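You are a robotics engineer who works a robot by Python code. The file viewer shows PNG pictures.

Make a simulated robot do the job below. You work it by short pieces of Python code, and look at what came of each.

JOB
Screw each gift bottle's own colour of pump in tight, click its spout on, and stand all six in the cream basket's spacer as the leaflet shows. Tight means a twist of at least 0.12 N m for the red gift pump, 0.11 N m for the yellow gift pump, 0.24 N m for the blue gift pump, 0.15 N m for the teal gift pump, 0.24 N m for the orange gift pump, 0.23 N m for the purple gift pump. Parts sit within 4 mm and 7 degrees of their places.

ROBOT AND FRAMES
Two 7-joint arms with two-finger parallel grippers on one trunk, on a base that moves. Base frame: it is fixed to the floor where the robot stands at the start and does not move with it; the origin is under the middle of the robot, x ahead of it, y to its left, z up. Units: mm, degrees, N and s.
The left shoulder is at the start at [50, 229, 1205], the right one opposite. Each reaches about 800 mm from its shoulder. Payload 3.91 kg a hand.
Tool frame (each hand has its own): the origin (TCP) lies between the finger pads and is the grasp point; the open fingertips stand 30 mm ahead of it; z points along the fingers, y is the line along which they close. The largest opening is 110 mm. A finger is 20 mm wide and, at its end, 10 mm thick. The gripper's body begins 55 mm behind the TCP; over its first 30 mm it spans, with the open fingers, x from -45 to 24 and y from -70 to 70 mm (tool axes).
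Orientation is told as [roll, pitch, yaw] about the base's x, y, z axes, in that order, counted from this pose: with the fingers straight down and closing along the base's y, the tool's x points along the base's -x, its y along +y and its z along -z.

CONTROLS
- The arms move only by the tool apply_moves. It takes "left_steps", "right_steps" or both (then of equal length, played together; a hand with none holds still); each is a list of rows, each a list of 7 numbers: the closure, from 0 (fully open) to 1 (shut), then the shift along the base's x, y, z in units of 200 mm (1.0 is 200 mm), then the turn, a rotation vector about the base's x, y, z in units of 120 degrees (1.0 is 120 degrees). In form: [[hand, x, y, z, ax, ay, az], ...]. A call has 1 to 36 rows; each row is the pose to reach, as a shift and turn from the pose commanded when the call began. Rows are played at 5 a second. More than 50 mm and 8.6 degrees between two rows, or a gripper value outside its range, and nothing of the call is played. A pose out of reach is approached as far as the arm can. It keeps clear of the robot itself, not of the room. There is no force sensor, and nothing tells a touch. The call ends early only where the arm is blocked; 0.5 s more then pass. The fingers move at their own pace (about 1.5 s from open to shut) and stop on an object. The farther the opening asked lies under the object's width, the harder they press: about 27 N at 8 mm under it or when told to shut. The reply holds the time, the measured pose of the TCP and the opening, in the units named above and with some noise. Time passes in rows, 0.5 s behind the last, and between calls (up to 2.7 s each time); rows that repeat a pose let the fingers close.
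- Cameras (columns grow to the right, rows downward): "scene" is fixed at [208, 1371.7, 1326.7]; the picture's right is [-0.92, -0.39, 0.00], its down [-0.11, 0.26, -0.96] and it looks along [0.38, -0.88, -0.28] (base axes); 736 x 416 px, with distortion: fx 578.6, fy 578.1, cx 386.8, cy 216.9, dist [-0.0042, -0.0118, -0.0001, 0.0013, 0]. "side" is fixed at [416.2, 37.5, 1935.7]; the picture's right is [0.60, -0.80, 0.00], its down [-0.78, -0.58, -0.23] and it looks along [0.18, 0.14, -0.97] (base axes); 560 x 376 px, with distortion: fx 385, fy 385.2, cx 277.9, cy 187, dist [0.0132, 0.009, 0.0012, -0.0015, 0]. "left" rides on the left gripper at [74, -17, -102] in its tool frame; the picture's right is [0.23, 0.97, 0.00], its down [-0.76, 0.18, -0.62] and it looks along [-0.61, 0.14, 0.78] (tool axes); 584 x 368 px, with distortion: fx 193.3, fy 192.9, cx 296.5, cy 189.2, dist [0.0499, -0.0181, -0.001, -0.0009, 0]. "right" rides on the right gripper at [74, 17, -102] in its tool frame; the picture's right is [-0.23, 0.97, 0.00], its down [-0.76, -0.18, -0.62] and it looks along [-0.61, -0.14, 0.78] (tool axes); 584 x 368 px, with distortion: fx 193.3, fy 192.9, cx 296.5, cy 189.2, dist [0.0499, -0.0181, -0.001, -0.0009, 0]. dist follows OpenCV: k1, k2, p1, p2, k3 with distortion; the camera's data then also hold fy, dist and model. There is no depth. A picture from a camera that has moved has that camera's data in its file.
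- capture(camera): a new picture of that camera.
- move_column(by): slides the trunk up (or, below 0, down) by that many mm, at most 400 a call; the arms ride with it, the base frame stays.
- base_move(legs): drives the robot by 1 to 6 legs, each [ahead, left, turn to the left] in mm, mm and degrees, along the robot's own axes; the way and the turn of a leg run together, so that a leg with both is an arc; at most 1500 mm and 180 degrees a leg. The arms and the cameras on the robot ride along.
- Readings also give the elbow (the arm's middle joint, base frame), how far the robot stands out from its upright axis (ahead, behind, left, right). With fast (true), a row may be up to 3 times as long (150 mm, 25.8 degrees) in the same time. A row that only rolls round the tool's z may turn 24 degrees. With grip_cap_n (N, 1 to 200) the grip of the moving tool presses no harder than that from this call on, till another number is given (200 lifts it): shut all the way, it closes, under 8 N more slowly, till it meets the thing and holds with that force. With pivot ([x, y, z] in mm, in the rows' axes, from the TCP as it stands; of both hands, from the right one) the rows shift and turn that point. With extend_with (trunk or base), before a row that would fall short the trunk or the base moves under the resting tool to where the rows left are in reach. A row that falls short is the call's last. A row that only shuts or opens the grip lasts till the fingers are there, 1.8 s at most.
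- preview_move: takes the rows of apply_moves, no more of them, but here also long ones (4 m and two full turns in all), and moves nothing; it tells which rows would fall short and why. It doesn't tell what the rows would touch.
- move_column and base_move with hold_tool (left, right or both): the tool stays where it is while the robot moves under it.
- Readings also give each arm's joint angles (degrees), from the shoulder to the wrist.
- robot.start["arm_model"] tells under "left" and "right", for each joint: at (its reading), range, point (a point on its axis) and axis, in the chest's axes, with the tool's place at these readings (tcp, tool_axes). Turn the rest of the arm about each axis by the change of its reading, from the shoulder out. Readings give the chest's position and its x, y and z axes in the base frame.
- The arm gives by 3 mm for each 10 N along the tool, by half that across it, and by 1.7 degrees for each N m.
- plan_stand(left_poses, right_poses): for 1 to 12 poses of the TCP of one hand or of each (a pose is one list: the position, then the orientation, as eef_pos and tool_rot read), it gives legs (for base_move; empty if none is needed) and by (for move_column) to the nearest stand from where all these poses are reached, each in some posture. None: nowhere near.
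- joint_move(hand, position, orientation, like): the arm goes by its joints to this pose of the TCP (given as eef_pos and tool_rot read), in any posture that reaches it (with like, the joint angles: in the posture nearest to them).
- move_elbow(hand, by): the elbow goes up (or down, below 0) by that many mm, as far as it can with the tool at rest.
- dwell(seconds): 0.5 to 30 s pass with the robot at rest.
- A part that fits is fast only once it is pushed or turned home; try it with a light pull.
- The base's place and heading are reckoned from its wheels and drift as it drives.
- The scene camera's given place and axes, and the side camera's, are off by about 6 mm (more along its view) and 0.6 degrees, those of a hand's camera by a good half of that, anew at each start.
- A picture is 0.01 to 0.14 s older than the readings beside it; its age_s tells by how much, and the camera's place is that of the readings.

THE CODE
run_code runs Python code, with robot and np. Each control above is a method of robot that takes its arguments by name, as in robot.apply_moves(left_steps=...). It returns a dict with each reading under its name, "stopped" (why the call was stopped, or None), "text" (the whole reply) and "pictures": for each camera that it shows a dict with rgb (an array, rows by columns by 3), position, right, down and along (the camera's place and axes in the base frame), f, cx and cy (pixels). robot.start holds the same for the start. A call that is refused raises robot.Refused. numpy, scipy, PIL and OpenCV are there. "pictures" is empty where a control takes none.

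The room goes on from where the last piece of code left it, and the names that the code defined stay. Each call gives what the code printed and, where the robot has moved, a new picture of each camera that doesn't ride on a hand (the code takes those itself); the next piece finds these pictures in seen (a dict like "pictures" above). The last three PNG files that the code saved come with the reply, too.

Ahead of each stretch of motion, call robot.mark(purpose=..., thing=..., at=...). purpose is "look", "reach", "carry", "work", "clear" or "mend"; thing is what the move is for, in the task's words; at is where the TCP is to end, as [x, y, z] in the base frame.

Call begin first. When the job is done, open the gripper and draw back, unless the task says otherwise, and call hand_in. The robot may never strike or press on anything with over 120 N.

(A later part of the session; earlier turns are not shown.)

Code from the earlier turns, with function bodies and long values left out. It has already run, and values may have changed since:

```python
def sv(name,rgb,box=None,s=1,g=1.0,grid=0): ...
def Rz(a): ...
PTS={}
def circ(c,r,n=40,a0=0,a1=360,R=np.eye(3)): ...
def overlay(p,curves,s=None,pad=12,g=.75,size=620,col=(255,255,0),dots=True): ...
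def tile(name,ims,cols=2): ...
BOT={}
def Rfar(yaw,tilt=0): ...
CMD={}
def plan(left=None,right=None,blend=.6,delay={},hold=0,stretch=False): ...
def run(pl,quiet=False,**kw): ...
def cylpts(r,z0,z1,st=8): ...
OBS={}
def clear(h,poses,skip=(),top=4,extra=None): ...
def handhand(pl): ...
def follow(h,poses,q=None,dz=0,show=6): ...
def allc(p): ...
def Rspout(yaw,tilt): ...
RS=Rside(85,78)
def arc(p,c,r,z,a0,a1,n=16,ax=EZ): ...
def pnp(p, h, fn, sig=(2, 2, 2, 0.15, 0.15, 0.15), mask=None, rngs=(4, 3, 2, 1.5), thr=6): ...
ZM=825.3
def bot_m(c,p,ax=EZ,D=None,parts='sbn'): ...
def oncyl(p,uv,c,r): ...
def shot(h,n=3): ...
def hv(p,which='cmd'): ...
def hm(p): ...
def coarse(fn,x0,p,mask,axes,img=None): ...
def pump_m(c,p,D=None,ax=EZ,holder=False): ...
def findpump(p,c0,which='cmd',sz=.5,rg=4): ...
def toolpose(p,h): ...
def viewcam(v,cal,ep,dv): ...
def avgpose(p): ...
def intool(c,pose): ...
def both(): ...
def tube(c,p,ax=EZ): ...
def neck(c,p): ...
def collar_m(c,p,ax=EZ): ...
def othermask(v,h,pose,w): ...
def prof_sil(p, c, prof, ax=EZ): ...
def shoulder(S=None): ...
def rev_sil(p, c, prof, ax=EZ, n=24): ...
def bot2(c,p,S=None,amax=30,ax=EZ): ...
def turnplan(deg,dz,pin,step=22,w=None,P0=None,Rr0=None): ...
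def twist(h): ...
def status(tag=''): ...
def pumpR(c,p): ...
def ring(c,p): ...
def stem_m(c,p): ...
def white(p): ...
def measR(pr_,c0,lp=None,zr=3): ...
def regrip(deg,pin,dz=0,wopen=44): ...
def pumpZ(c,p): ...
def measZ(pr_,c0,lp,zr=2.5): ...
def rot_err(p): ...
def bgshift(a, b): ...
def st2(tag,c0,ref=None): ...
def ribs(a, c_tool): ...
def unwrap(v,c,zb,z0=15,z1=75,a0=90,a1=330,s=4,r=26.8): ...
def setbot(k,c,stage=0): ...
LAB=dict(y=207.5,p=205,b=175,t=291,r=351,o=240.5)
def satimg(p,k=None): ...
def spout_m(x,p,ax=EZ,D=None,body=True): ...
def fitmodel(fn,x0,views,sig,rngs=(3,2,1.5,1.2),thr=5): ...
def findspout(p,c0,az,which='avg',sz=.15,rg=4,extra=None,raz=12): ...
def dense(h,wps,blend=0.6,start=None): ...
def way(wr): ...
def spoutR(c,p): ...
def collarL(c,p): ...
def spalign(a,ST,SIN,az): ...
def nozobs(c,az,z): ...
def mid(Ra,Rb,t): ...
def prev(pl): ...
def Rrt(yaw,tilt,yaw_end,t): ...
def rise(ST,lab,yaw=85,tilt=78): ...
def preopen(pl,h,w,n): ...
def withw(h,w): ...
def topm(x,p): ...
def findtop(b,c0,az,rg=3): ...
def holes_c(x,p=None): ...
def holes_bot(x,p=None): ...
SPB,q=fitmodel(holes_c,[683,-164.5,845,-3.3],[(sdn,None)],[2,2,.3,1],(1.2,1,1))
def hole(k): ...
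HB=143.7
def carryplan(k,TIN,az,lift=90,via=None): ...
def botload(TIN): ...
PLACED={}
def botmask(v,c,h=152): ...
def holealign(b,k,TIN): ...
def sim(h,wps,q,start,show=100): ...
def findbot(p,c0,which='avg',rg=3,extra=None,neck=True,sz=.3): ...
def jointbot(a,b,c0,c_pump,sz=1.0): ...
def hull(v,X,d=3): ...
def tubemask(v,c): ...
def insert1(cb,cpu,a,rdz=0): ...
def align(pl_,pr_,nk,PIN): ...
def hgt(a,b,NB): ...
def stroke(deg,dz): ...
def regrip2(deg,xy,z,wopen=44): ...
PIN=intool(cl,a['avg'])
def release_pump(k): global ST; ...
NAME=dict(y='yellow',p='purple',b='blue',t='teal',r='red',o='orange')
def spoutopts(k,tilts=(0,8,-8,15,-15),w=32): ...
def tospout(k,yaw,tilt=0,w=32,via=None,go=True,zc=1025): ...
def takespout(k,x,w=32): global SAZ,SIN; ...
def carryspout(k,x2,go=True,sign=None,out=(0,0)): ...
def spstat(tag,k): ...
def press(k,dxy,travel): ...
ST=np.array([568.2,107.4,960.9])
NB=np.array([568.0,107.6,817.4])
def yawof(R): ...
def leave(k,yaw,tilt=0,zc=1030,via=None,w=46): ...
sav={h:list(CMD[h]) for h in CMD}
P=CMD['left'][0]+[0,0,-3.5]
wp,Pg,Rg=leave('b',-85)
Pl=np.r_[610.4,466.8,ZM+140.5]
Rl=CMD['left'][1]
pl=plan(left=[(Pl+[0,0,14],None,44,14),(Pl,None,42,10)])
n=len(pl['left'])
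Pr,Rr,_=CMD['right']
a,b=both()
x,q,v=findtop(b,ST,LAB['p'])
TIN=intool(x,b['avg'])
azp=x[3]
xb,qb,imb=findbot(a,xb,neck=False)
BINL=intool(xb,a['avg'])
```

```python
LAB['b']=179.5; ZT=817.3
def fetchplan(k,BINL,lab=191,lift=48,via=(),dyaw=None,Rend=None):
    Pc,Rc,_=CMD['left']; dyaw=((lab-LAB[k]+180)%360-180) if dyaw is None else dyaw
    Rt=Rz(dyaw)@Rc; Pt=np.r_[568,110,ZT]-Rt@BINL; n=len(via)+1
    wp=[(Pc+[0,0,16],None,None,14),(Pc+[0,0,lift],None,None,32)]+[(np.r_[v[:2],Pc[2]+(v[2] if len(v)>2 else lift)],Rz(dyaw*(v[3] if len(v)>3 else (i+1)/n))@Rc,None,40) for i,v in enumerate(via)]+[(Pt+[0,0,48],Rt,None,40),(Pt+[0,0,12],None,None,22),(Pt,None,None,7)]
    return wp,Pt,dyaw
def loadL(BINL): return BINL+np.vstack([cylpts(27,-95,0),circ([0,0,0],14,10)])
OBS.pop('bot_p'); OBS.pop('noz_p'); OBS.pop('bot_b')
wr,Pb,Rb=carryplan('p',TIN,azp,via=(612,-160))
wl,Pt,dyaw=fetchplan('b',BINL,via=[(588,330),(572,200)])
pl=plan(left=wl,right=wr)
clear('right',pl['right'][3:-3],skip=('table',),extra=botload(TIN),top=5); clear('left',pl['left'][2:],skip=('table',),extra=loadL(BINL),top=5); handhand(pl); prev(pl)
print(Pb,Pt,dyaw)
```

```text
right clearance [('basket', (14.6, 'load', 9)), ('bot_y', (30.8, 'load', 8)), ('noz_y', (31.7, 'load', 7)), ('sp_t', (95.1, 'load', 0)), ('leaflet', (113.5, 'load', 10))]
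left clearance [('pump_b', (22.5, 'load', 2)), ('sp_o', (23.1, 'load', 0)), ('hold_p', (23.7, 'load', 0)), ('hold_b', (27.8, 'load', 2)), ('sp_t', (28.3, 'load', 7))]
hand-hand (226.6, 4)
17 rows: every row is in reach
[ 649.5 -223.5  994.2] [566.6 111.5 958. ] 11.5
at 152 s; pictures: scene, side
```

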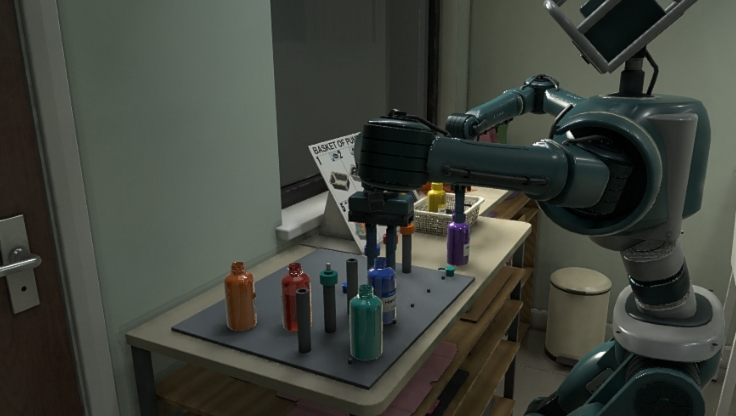

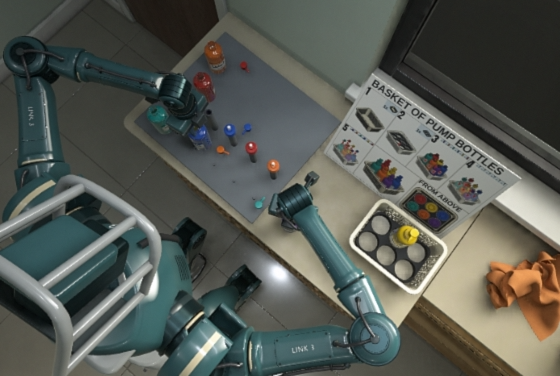

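```python
clear('right',pl['right'][-4:],skip=('table',),extra=botload(TIN),top=3)
robot.mark(purpose='carry',thing='purple gift bottle (right hand), blue gift bottle (left hand)',at=Pb.tolist())
run(pl)
a,b=both()
H,bb,im=holealign(b,'p',TIN)
xb,qb,imb=findbot(a,a['avg'][0]+a['avg'][1]@BINL,neck=False,sz=1); print('blue',xb,qb,'in tool',intool(xb,a['avg']),'track',a['avg'][0]-CMD['left'][0])
tile('a.png',[im,imb],2); sv('b.png',a['rgb'],s=2,g=.8);
```

```text
right clearance [('basket', (14.9, 'load', 0)), ('bot_y', (32.3, 'load', 0)), ('noz_y', (39.0, 'load', 3))]
left [567.8 111.1 957.6] err [ 1.2 -0.4 -0.4] [0.13, 0.25, 0.1] w 23.4 q [ 102.1  -13.8 -103.2   73.8  106.3  -78.3   14.8] el [539.8, 404.0, 1203.5]
right [ 647.7 -222.6  993.2] err [-1.8  0.9 -1. ] [-0.09, 0.2, -0.21] w 30.5 q [ 108.2   65.5 -109.9   74.6  -82.1   89.     5.4] el [345.2, -225.6, 1185.7]
t 155.3 chest [192.0, 293.0, 1146.2] stopped None
spacer [ 681.2 -164.   845.1   -2.9] (137, 0.32) hole [ 647.6 -223.4  845.1] base [ 647.  -222.5  852.9] fit [ 647.2 -221.8] (48, 0.23) offset [ 0.4 -1.6] track err [-1.7  1.2 -1.1]
blue [567.  113.6 817.6] (64, 0.33) in tool [  1.8  -0.4 140.8] track [1.9 0.2 0.4]
at 155 s; pictures: scene, side, a.png, b.png
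```

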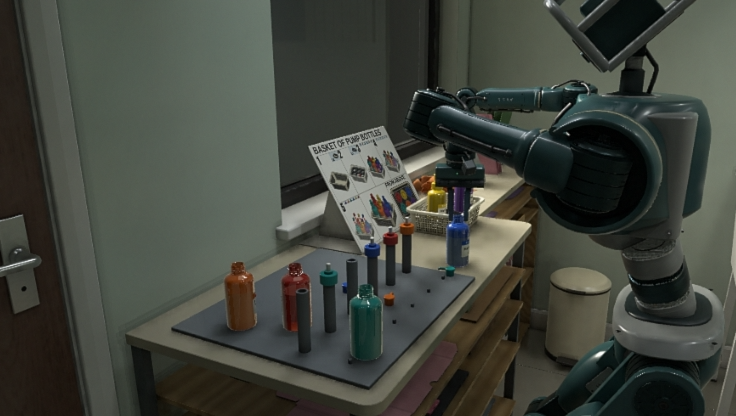

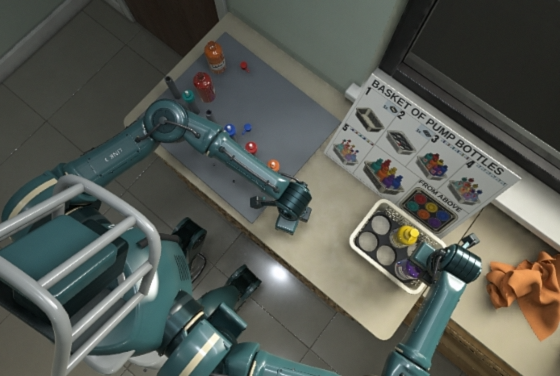

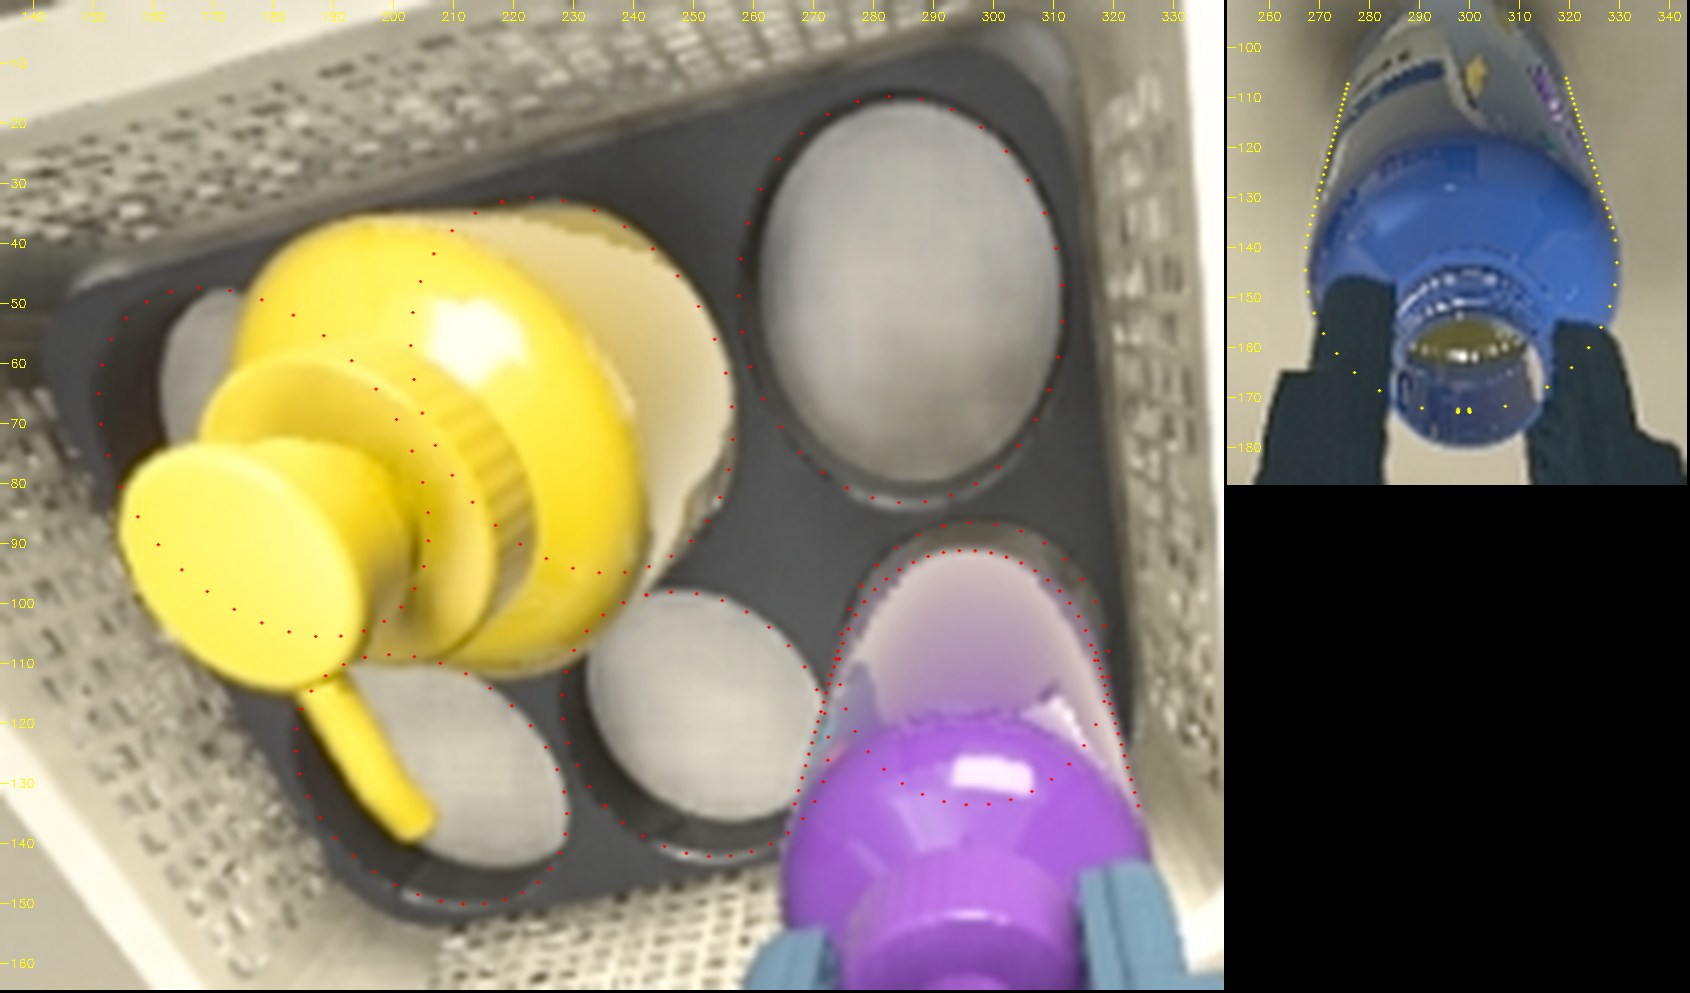

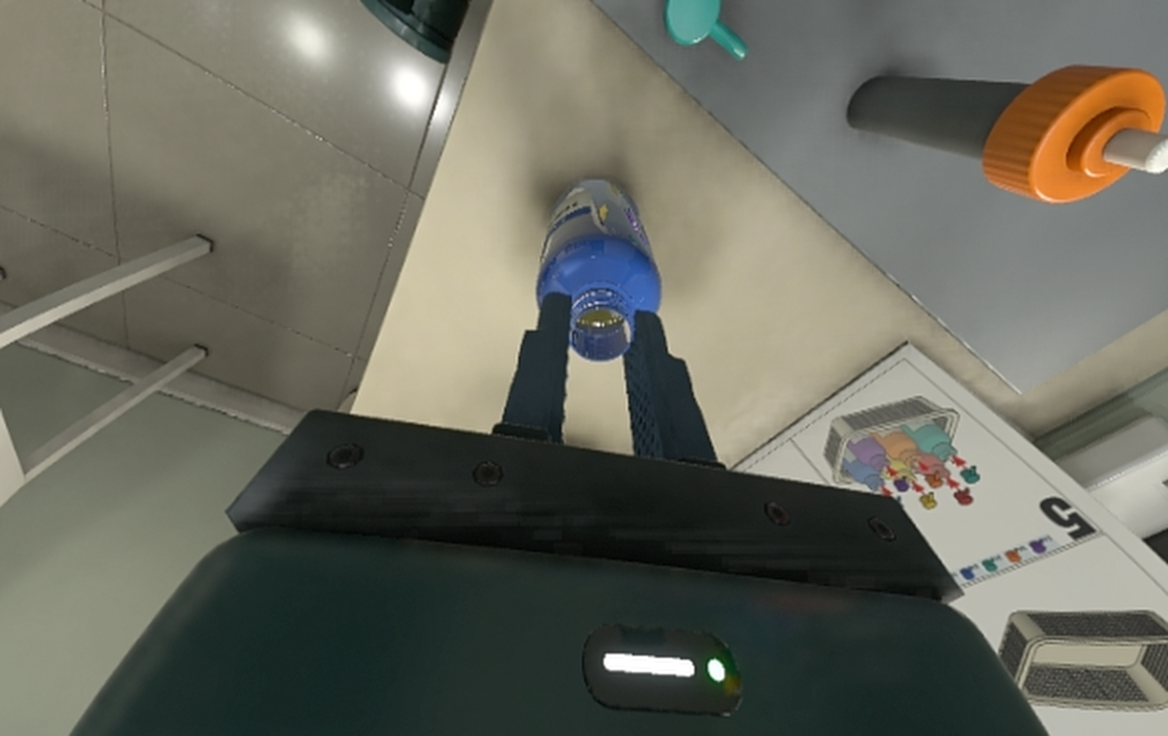

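```python
Pr=CMD['right'][0].copy(); Pl=CMD['left'][0].copy(); d=np.r_[(H[:2]-bb[:2])*.85,0]
robot.mark(purpose='carry',thing='purple gift bottle',at=(Pr+d+[0,0,-32]).tolist())
run(plan(right=[(Pr+d+[0,0,-3],None,None,4),(Pr+d+[0,0,-14],None,None,8),(Pr+d+[0,0,-27],None,None,12),(Pr+d+[0,0,-32.7],None,None,6)],left=[(Pl+[0,0,-1.8],None,None,1)],blend=.4))
a,b=both(); print('L',a['avg'][0]-CMD['left'][0],'R',b['avg'][0]-CMD['right'][0],rot_err(b))
x,q,v=findtop(b,b['avg'][0]+b['avg'][1]@TIN,177); print(x,q,intool(x,b['avg']))
tile('a.png',[overlay(v,topm(x,v)+holes_c(SPB),s=4,pad=15,g=.75,col=(255,0,0))],1)
```

```text
left [566.7 111.1 957.6] err [ 0.1 -0.4  1.4] [-0.04, -0.22, 0.0] w 23.4 q [ 102.2  -13.6 -103.3   74.5  105.9  -77.9   15.5] el [541.9, 406.7, 1206.8]
right [ 647.6 -225.8  962.2] err [-2.2 -0.9  0.7] [-0.09, 0.2, -0.21] w 30.5 q [ 104.5   65.8 -110.3   74.6  -82.6   84.9    5.1] el [348.4, -224.0, 1179.1]
t 156.9 chest [191.9, 292.9, 1146.1] stopped None
L [0.6 0.1 1.7] R [-1.4 -0.7  0.2] [-0.1  0.1 -0.2]
[ 644.7 -225.1  965.   178.3] (75, 0.34) [-3.8 -0.4 -3.3]
at 157 s; pictures: scene, side, a.png
```

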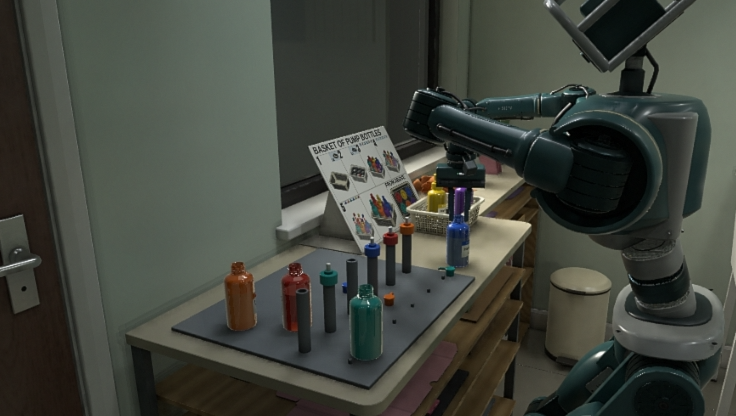

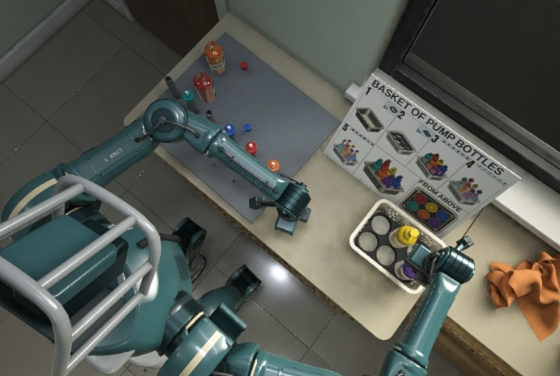

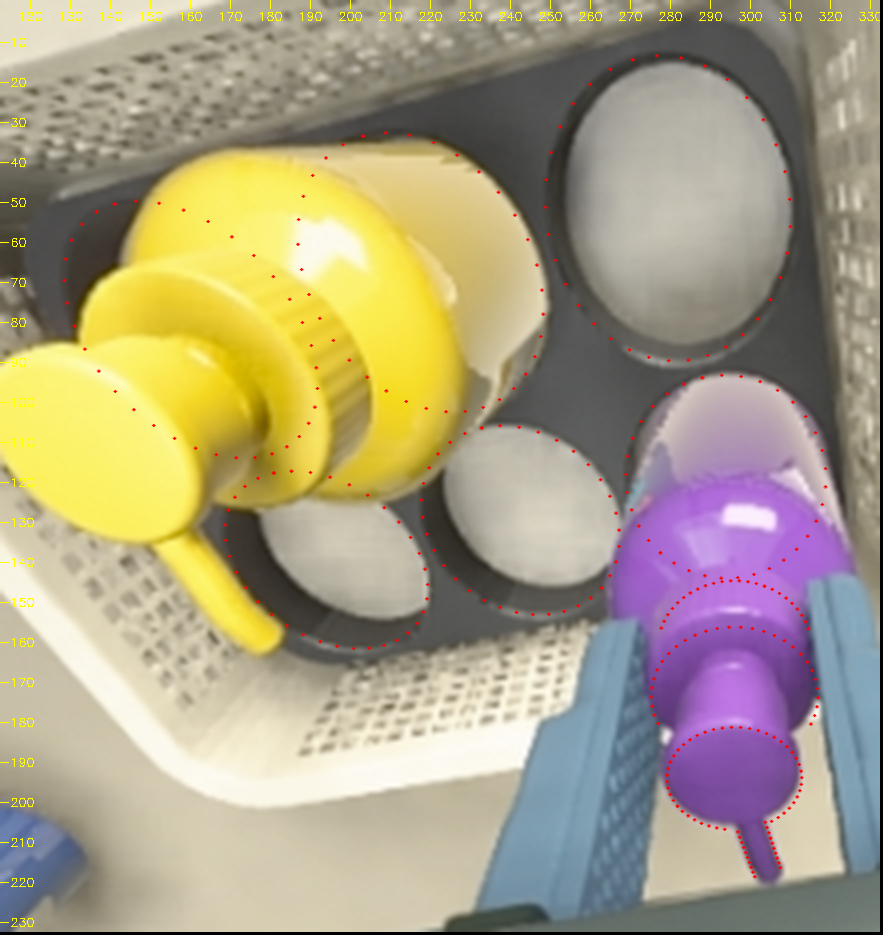

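```python
def placed(k):
    H=hole(k); PLACED[k]=np.r_[H[:2],821.5]; setbot(k,PLACED[k],2); OBS['noz_'+k]=nozobs(PLACED[k],177,821.5+HB+4)
placed('p')
NB=np.array([567.6,111.2,ZT]); setbot('b',NB,0)
def toside(c,via=()):
    Pr,Rr,_=CMD['right']; back=-Rz(85)@np.array([1.,0,0]); Ps=np.r_[c[:2],c[2]+73]+back*5.5
    R1=Rfar(85,50)
    wp=[(Pr+[0,0,52],None,None,26)]+list(via)+[(np.r_[.55*Pr[:2]+.45*Ps[:2]+[-10,0],1035],mid(Rr,R1,.55),70),(Ps+back*34+[0,0,105],R1,80),(Ps+back*10+[0,0,34],Rfar(85,68),80,30),(Ps,RS,76,16)]
    return wp,Ps
def topump(k,yaw=20,tilt=0):
    Pc,Rc,_=CMD['left']; R=Rspout(yaw,tilt); Pg=PTS['stem_'+k]-[0,0,3.8]; y0=(yawof(Rc)+270)%360-270
    return [(Pc+[0,0,36],None,None,26),(np.r_[(Pc+Pg)[:2]/2,1018],Rspout((y0+yaw)/2,tilt/2),50),(np.r_[Pg[:2],1012],R,50),(Pg+[0,0,44],None,50,24)],Pg,R
sav={h:list(CMD[h]) for h in CMD}
withw('left',42); withw('right',42)
wr,Ps=toside(NB); wl,Pg,Rg=topump('b')
pl=plan(left=wl,right=wr)
clear('left',pl['left']); clear('right',pl['right'],top=6); handhand(pl); clear('left',[(Pg,Rg,46)])
follow('left',pl['left']); follow('right',pl['right'],show=3)
for h in sav: CMD[h]=sav[h]
print(len(pl['left']),Ps)
```

```text
left clearance [('bot_b', (7.3, 'finger', 0)), ('pump_b', (23.4, 'finger', 15)), ('pump_r', (26.8, 'finger', 11)), ('pump_o', (30.1, 'finger', 6))]
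right clearance [('bot_p', (4.0, 'finger', 0)), ('bot_b', (11.0, 'finger', 20)), ('basket', (13.1, 'body', 20)), ('noz_p', (15.5, 'finger', 3)), ('noz_y', (30.7, 'finger', 0)), ('table', (33.5, 'body', 20))]
hand-hand (238.5, 19)
left clearance [('pump_b', (7.3, 'finger', 0)), ('hold_b', (12.6, 'finger', 0)), ('pump_r', (27.8, 'finger', 0)), ('hold_r', (33.8, 'finger', 0))]
  0 [567. 112. 960.] [ 101.  -13. -102.   74.  105.  -79.   16.] 0.0 elbow [ 543.  407. 1201.]
  6 [ 604.  218. 1012.] [106.   7. -99.  90. 106. -84.  47.] 0.0 elbow [ 558.  513. 1230.]
  12 [ 655.  361. 1013.] [ 110.   29. -106.   98.  107.  -82.   80.] 0.0 elbow [ 532.  634. 1237.]
  18 [665. 390. 998.] [ 109.   33. -108.   99.  105.  -81.   86.] 0.0 elbow [ 525.  653. 1230.]
  20 [665. 390. 998.] [ 109.   33. -108.   99.  105.  -81.   86.] 0.0 elbow [ 525.  653. 1230.]
  0 [ 650. -225.  965.] [ 105.   66. -110.   74.  -82.   85.    5.] 0.0 elbow [ 350. -223. 1177.]
  3 [ 644. -206. 1016.] [ 112.   68. -110.   79.  -80.   89.    2.] 0.0 elbow [ 334. -228. 1191.]
  6 [ 622. -138. 1026.] [ 113.   76. -106.   95.  -73.   82.  -10.] 0.0 elbow [ 296. -241. 1178.]
  9 [ 601.  -69. 1032.] [ 111.   80. -104.  106.  -63.   73.  -27.] 0.0 elbow [ 275. -246. 1167.]
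  12 [ 579.   13. 1011.] [ 104.   80. -105.  114.  -54.   61.  -47.] 0.0 elbow [ 280. -245. 1160.]
  15 [565.  80. 971.] [  92.   75. -106.  116.  -40.   48.  -76.] 0.0 elbow [ 307. -239. 1145.]
  18 [567. 102. 903.] [  69.   68. -101.  105.  -12.   45. -113.] 0.0 elbow [ 331. -228. 1096.]
  20 [567. 106. 890.] [  65.   66. -100.  102.   -7.   47. -119.] 0.0 elbow [ 336. -223. 1083.]
21 [567.1 105.7 890.3]
at 157 s; pictures: none, as the robot has not moved
```

```python
robot.mark(purpose='clear',thing='purple gift bottle, blue gift bottle',at=(CMD['right'][0]+[0,0,55]).tolist())
run({h:[(CMD[h][0],CMD[h][1],42)] for h in('left','right')},quiet=True)
wr,Ps=toside(NB); wr[0]=(wr[0][0]+[0,0,8],None,None,28); wl,Pg,Rg=topump('b')
pl=plan(left=wl,right=wr); clear('right',pl['right'][1:],top=4); prev(pl)
robot.mark(purpose='reach',thing='blue gift bottle (right hand), blue gift pump (left hand)',at=Ps.tolist())
run(pl)
a,b=both()
cp,q,vl=findpump(a,PTS['stem_b'],'avg',sz=.3); print('pump',cp,q,'BA',PTS['stem_b'],'track',a['avg'][0]-CMD['left'][0])
xb,qb,imb=findbot(b,NB,sz=1); print('bottle',xb,qb,'in tool',intool(xb,b['avg']),'track',b['avg'][0]-CMD['right'][0])
tile('a.png',[overlay(vl,pump_m(cp,vl),s=8,pad=25,g=.7),imb],2); sv('b.png',unwrap(hv(b,'avg'),xb,xb[2],a0=180,a1=330));
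```

```text
right clearance [('bot_p', (7.9, 'finger', 0)), ('bot_b', (11.0, 'finger', 19)), ('basket', (13.1, 'body', 19)), ('noz_p', (16.7, 'finger', 0))]
21 rows: every row is in reach
left [664.5 391.  996. ] err [-0.9  0.7 -1.6] [0.25, 0.2, 0.1] w 49.7 q [ 115.5   31.  -115.9   98.2  110.6  -75.9   83.5] el [519.6, 643.9, 1255.6]
right [566.9 106.9 889.6] err [-0.2  1.2 -0.7] [-0.21, -0.13, -0.18] w 76.4 q [  63.7   66.7  -98.2  102.8   -8.5   46.5 -118.2] el [329.0, -224.2, 1077.1]
t 162.7 chest [192.9, 291.6, 1144.2] stopped None
pump [664.4 390.4 957.5] (89, 0.29) BA [665.4 390.3 957.4] track [-0.8  0.7 -1. ]
bottle [566.2 113.6 817.6] (62, 0.22) in tool [-68.5  -1.2  21.9] track [-0.5  0.9 -1.2]
at 163 s; pictures: scene, side, a.png, b.png
```

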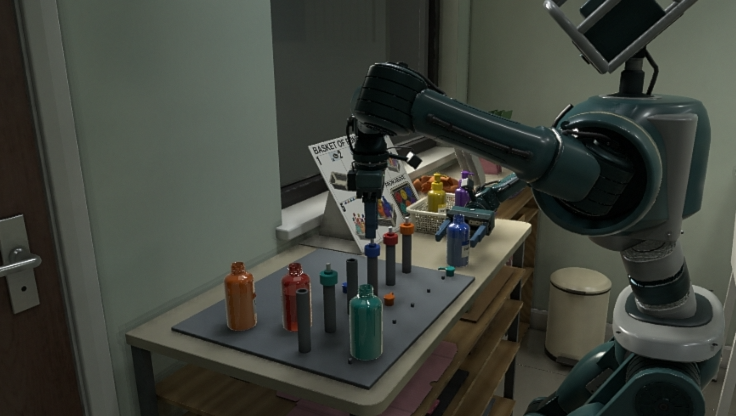

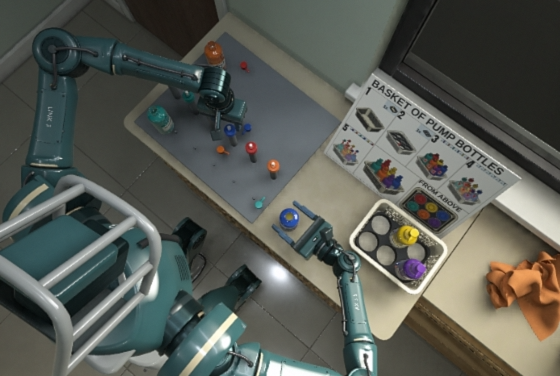

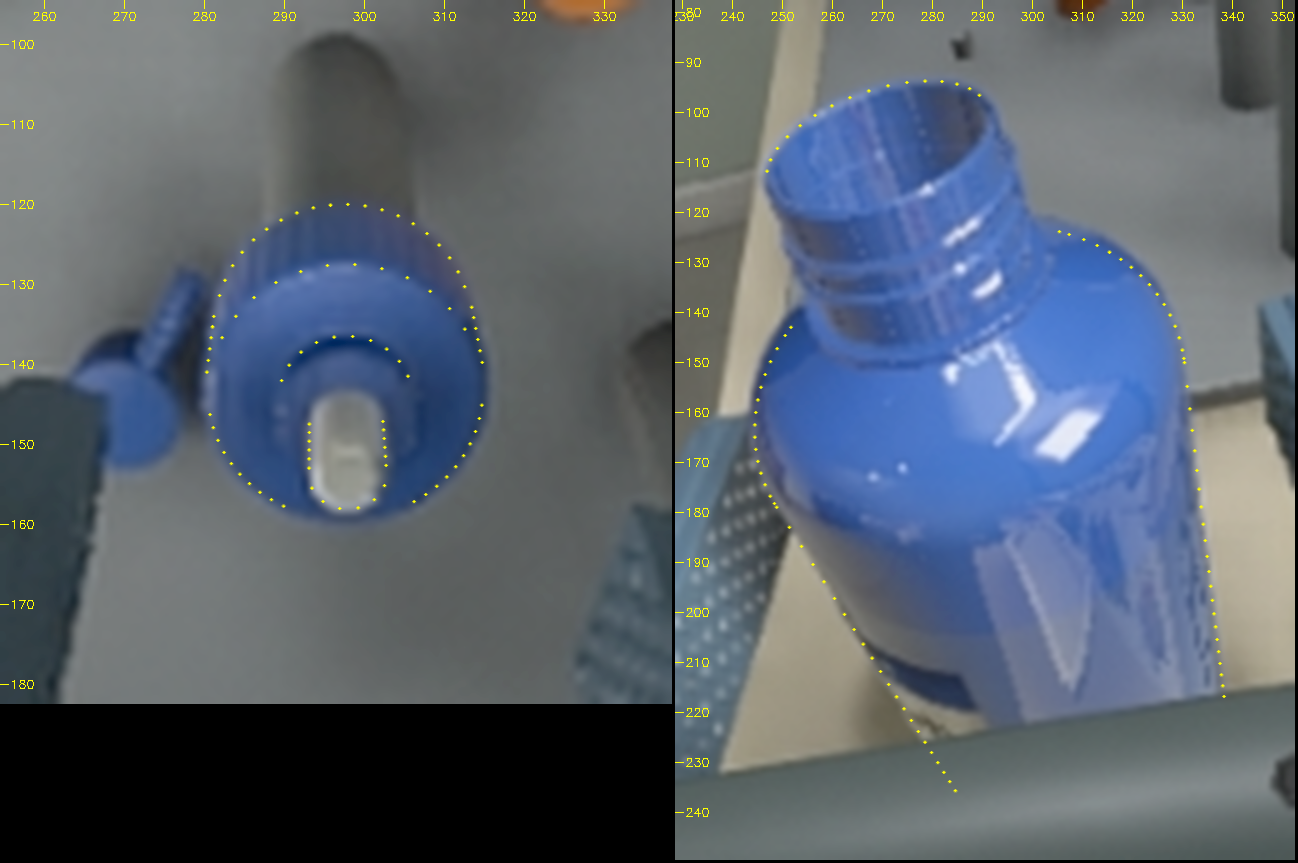

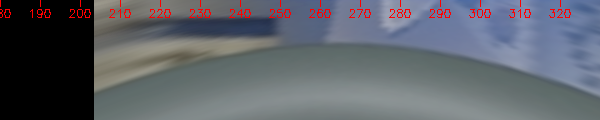

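```python
LAB['b']=189
def takepump(k,cp,a,xb,b):
    global PIN,NB
    e=a['avg'][0]-CMD['left'][0]; Rl=CMD['left'][1]; c=np.r_[.7*cp[:2]+.3*PTS['stem_'+k][:2],957.5]; Pg=c-[0,0,3.8]-.5*e
    robot.mark(purpose='reach',thing=NAME[k]+' gift pump',at=Pg.tolist())
    Pr,Rr,_=CMD['right']; t=intool(xb,b['avg']); Pr2=Pr+Rr[:,1]*t[1]*.8
    pl=plan(left=[(Pg+[0,0,20],None,48,20),(Pg,None,46,12)],right=[(Pr2,None,68,.6)],stretch=True); pl['left'].append((Pg,Rl,20)); pl['right'].append((Pr2,Rr,40)); run(pl)
    a,b=both(); c2,q,vl=findpump(a,c,'avg',sz=.3,rg=2.4); PIN=intool(c2,a['avg']); print('pump',c2,q,'PIN',PIN)
    x2,qb,imb=findbot(b,xb,sz=.7); NB=x2.copy(); print('bottle',x2,qb,'in tool',intool(x2,b['avg']),'track',b['avg'][0]-CMD['right'][0])
    OBS.pop('pump_'+k); setbot(k,NB,0)
    tile('a.png',[overlay(vl,pump_m(c2,vl),s=8,pad=25,g=.7),imb],2); return a,b
a,b=takepump('b',cp,a,xb,b)
def carrypump(k,yaw=None,via=(),lift=135):
    Pc,Rc,_=CMD['left']; Rt=Rc if yaw is None else Rspout(yaw,0); top=np.r_[NB[:2],NB[2]+122.4+129+11]; Pt=top-Rt@PIN
    wp=[(Pc+[0,0,15],None,None,14),(Pc+[0,0,lift-10],None,None,36),(Pc+[0,0,lift+8],None,None,30)]+list(via)+[(np.r_[Pt[:2],Pc[2]+lift+4],Rt),(Pt,None,None,12)]
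    pl=plan(left=wp,blend=.5); ld=PIN+np.vstack([cylpts(16,18,36),cylpts(3,36,129)])
    clear('left',pl['left'][5:],skip=('table',),extra=ld,top=5); handhand(pl); prev(pl); print([p[0].round(1).tolist() for p in pl['left'][:8]])
    return pl,Pt
pl,Pt=carrypump('b'); print(Pt)
```

```text
left [666.7 389.8 954.4] err [ 1.6 -0.3  0.2] [0.21, 0.29, -0.0] w 31.0 q [ 111.4   30.1 -118.6   98.4  106.8  -71.    84.6] el [527.3, 645.4, 1239.9]
right [565.5 106.7 889.9] err [-0.7  0.9 -0.4] [-0.0, -0.0, -0.2] w 52.2 q [  63.2   66.7  -98.1  102.8   -8.2   46.6 -118.6] el [332.9, -220.2, 1079.0]
t 164.9 chest [191.6, 292.1, 1145.1] stopped None
pump [665.9 390.8 957.6] (60, 0.2) PIN [ 0.7  0.4 -2.7]
bottle [565.6 114.5 818.1] (37, 0.5) in tool [-68.7  -0.1  22.6] track [-1.1  0.9 -0.3]
left clearance [('bot_b', (10.4, 'load', 9)), ('pump_r', (23.3, 'load', 2)), ('hold_b', (30.9, 'load', 0)), ('hold_r', (35.8, 'load', 2)), ('pump_o', (40.9, 'load', 3))]
hand-hand (72.1, 14)
15 rows: every row is in reach
[[665.1, 390.1, 956.6], [665.1, 390.1, 970.5], [665.1, 390.1, 1000.5], [665.1, 390.1, 1035.7], [665.1, 390.0, 1070.4], [661.1, 379.0, 1093.6], [648.3, 343.1, 1096.5], [634.1, 303.4, 1095.9]]
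[ 566.4  114.4 1077.8]
at 165 s; pictures: scene, side, a.png
```

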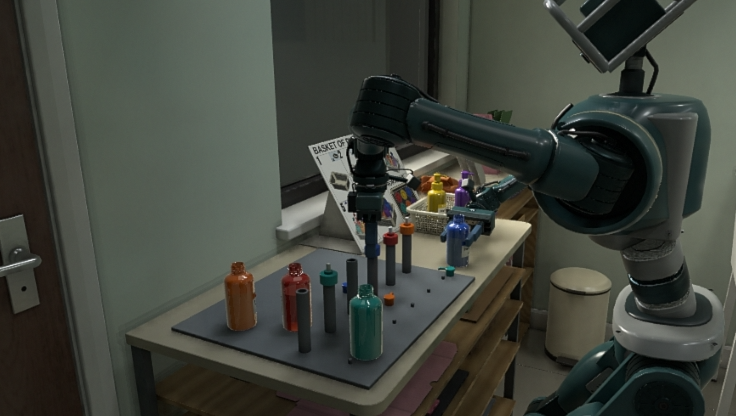

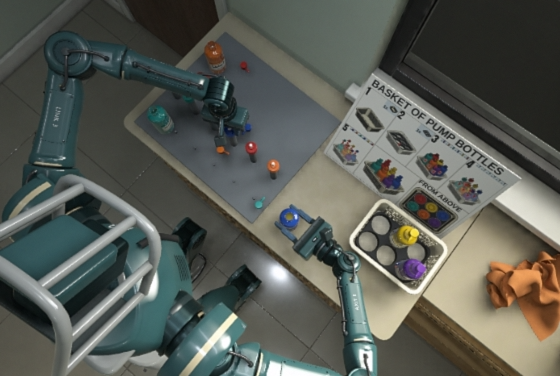

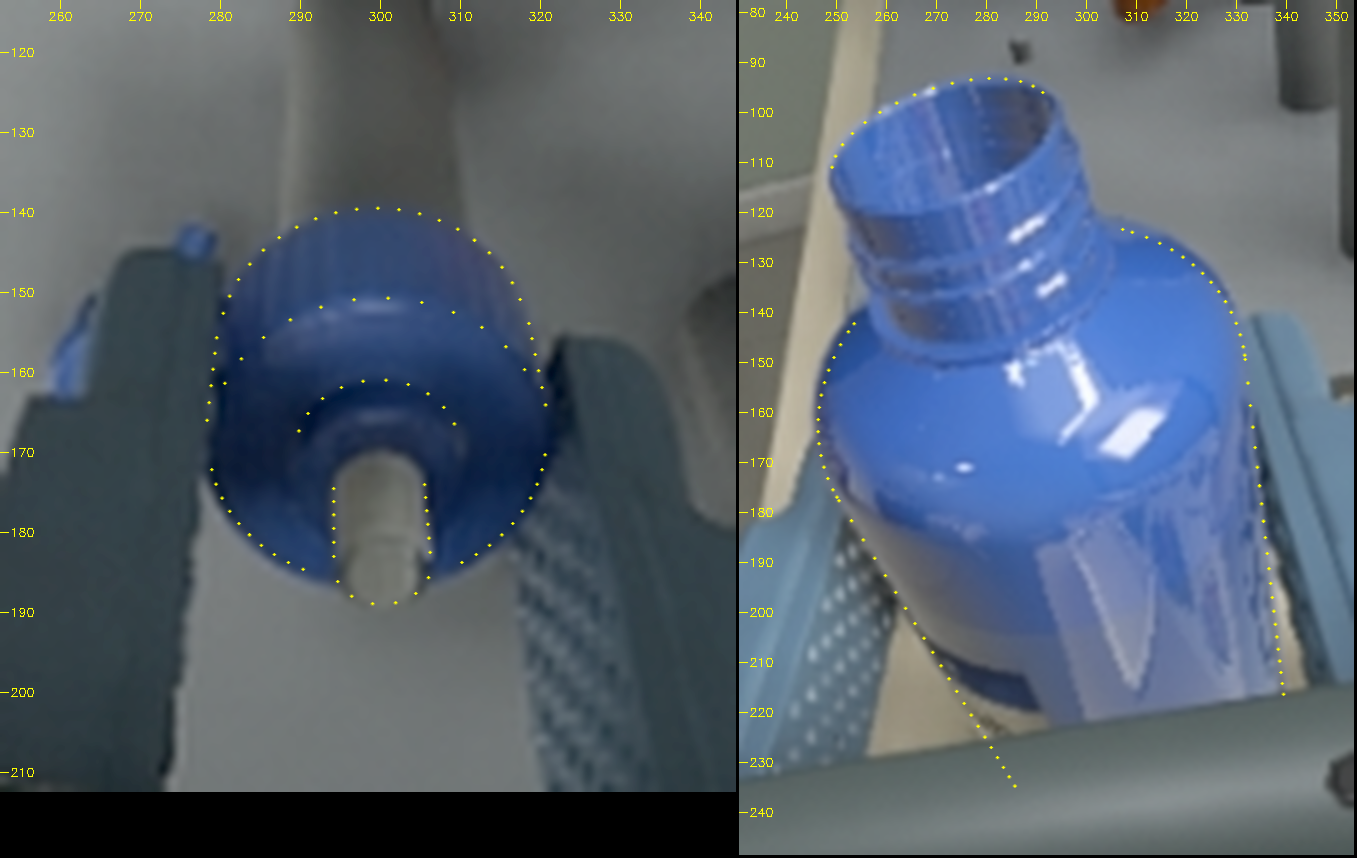

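```python
robot.mark(purpose='carry',thing='blue gift pump',at=Pt.tolist())
run(pl); a,b=both()
cpu,q,vl=findpump(a,a['avg'][0]+a['avg'][1]@PIN,'avg',sz=.3,rg=1.6); print('pump',cpu,q,intool(cpu,a['avg']),'track',a['avg'][0]-CMD['left'][0])
cb,ims=jointbot(a,b,NB,cpu); tile('a.png',ims,2)
```

```text
left [ 566.   112.4 1076.9] err [-0.4 -2.  -0.9] [0.15, 0.16, -0.0] w 31.0 q [ 121.   -14.  -103.3   69.6  125.8  -82.9  101.5] el [506.4, 404.4, 1293.8]
t 168.3 chest [192.0, 293.6, 1144.4] stopped None
pump [ 565.8  113.  1079.1] (57, 0.23) [ 0.5  0.3 -2.8] track [-0.1 -1.5 -1.5]
left sees [566.4 114.4 818.1] (55, 0.16) right sees [565.6 114.3 818.3] (59, 0.49) joint [565.7 114.1 818.4] (109, 0.26)
at 168 s; pictures: scene, side, a.png
```

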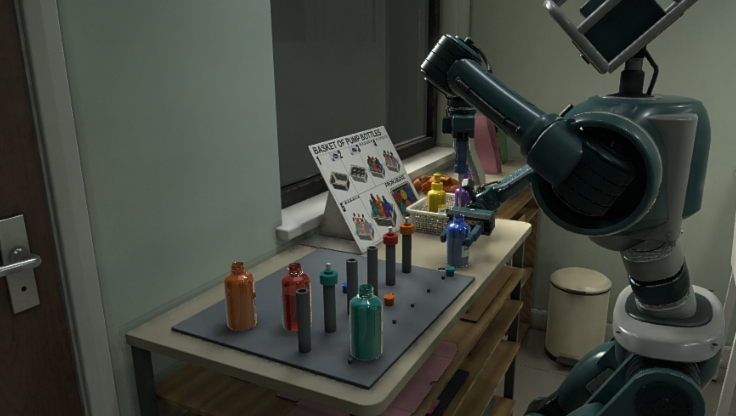

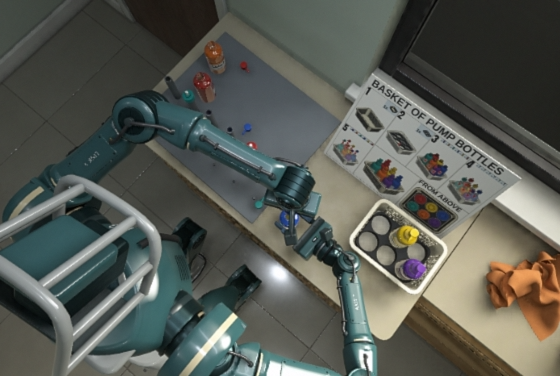

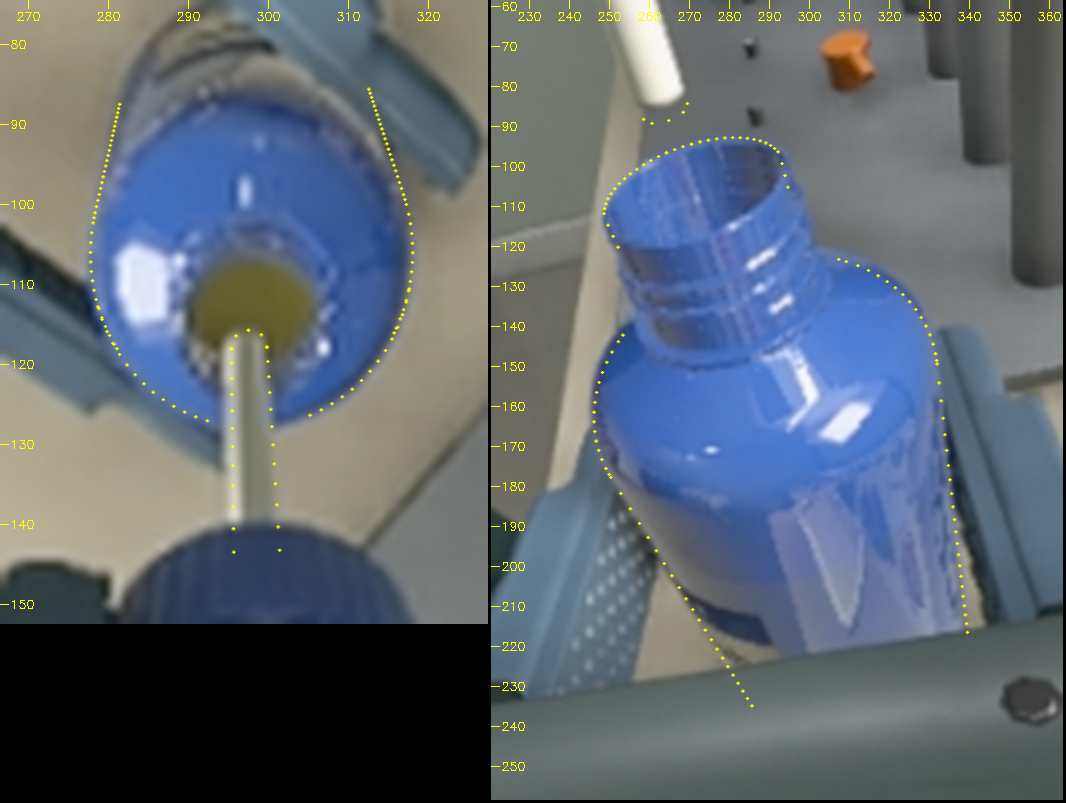

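```python
NB=cb.copy(); NB[2]=818.0
robot.mark(purpose='carry',thing='blue gift pump',at=[NB[0],NB[1],NB[2]+160])
insert1(NB,cpu,a); a,b=both(); d,cr,br,ims=align(a,b,NB,PIN); tile('a.png',ims,2)
```

```text
left [565.7 114.5 977.6] err [-0.6 -0.2 -1. ] [0.15, 0.16, -0.0] w 31.0 q [ 112.4  -15.  -110.6   75.1  119.2  -72.1  105.1] el [524.2, 401.9, 1251.8]
t 170.2 chest [191.6, 291.8, 1147.1] stopped None
R: bottle [565.5 114.2 819.2] (29, 0.47) collar [564.9 115.2 982.8] (21, 0.14) | L: bottle [567.6 114.8 818. ] (48, 0.28) collar [565.9 115.2 980.9] | lateral [0.48, 1.28] prior [-0.2 -1.1] -> move [0.52, -1.18] track [ 0.3  0.3 -0.4]
at 170 s; pictures: scene, side, a.png
```

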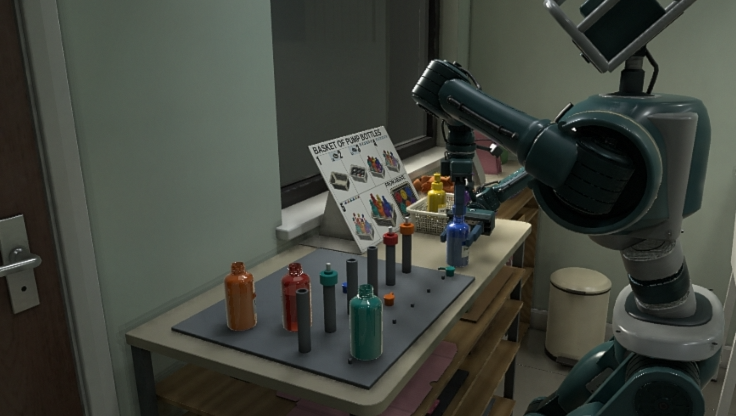

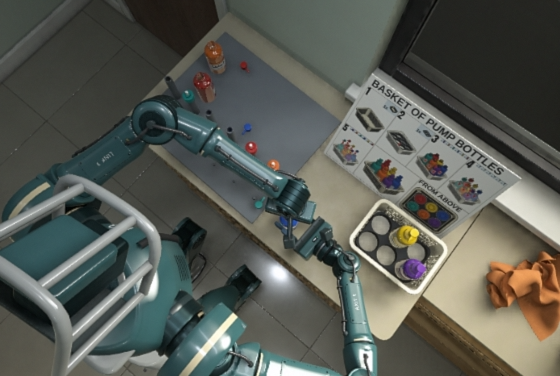

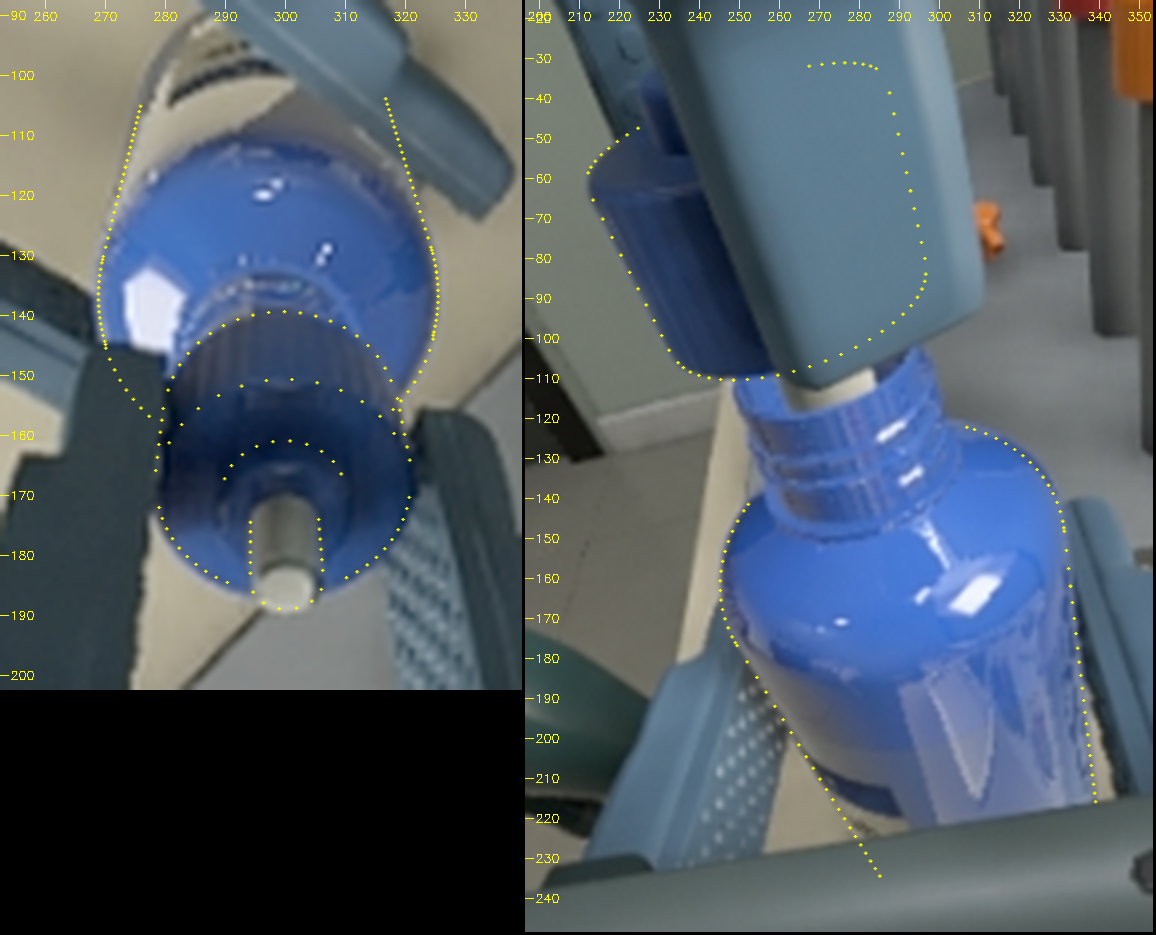

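```python
def seat(k,d,cr,br,a):
    c=a['avg'][0]+a['avg'][1]@PIN; h=.5*(c[2]-NB[2])+.5*(cr[2]-br[2]); dz=146.2-h; Pl=CMD['left'][0]; D=np.r_[d,0]
    robot.mark(purpose='work',thing=NAME[k]+' gift pump',at=(Pl+D+[0,0,dz]).tolist())
    run(plan(left=[(Pl+D+[0,0,-2.5],None,None,3),(Pl+D+[0,0,dz],None,None,5)],blend=.4),quiet=True)
    a,b=both(); cr,im=hgt(a,b,NB); print('dz',dz); return a,b,cr,im
a,b,cr,im=seat('b',d,cr,br,a); tile('a.png',[im],1)
```

```text
stem by left [566.9 113.1 965.2] by right [565.65, 114.07, 966.58] (22, 0.16) height 148.6 | L [ 0.8 -0.6  0.9] [0.21, 0.17, 0.01] | R [-0.9  0.4 -0.3] [-0.07, -0.06, -0.17] J7 104.7 w 31.0 52.2
dz -17.115785403466077
at 173 s; pictures: scene, side, a.png
```

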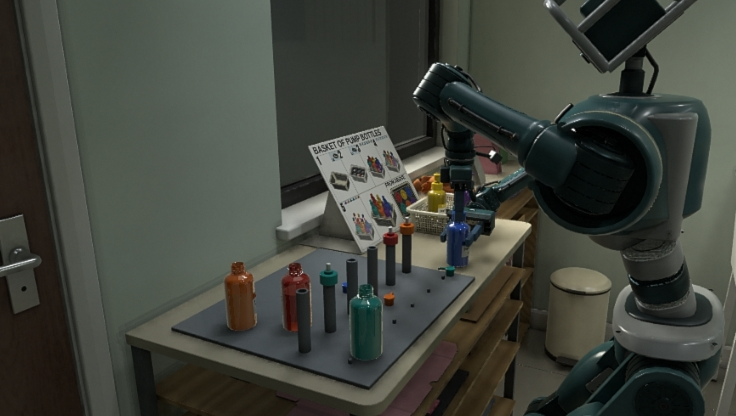

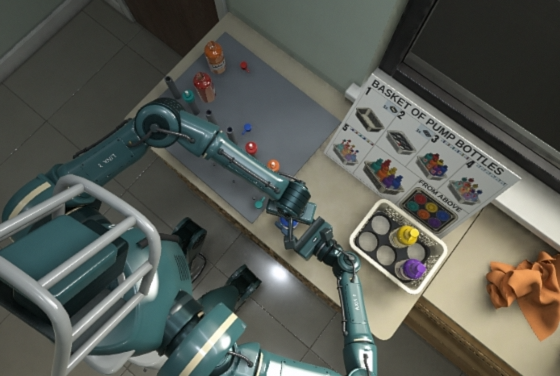

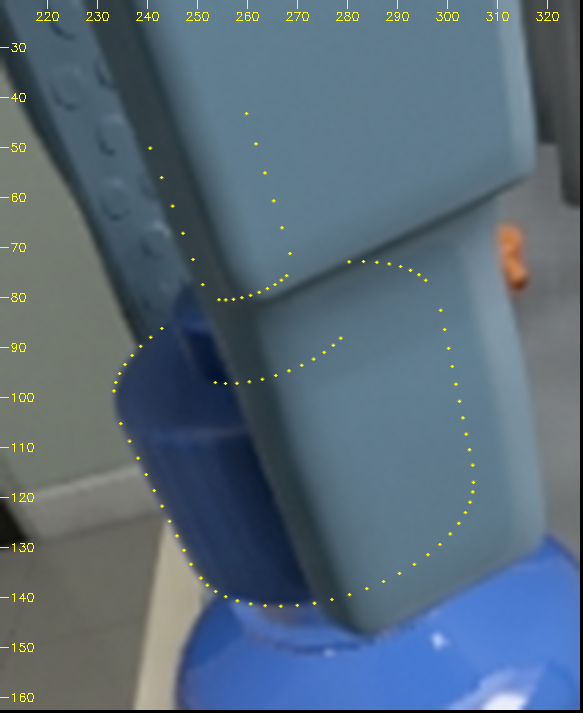

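```python
robot.mark(purpose='work',thing='blue gift pump',at=(CMD['left'][0]+[0,0,-2.8]).tolist())
a,b,cr,im=stroke(262,-2.9); tile('a.png',[im],1)
```

```text
stem by left [565.3 113.7 963.4] by right [566.67, 114.04, 963.03] (54, 0.24) height 145.0 | L [-0.8 -0.   2. ] [-0.15, 0.25, -0.13] | R [-0.3  0.1 -0.8] [0.14, -0.04, -0.31] J7 -151.5 w 31.0 52.1
at 177 s; pictures: scene, side, a.png
```

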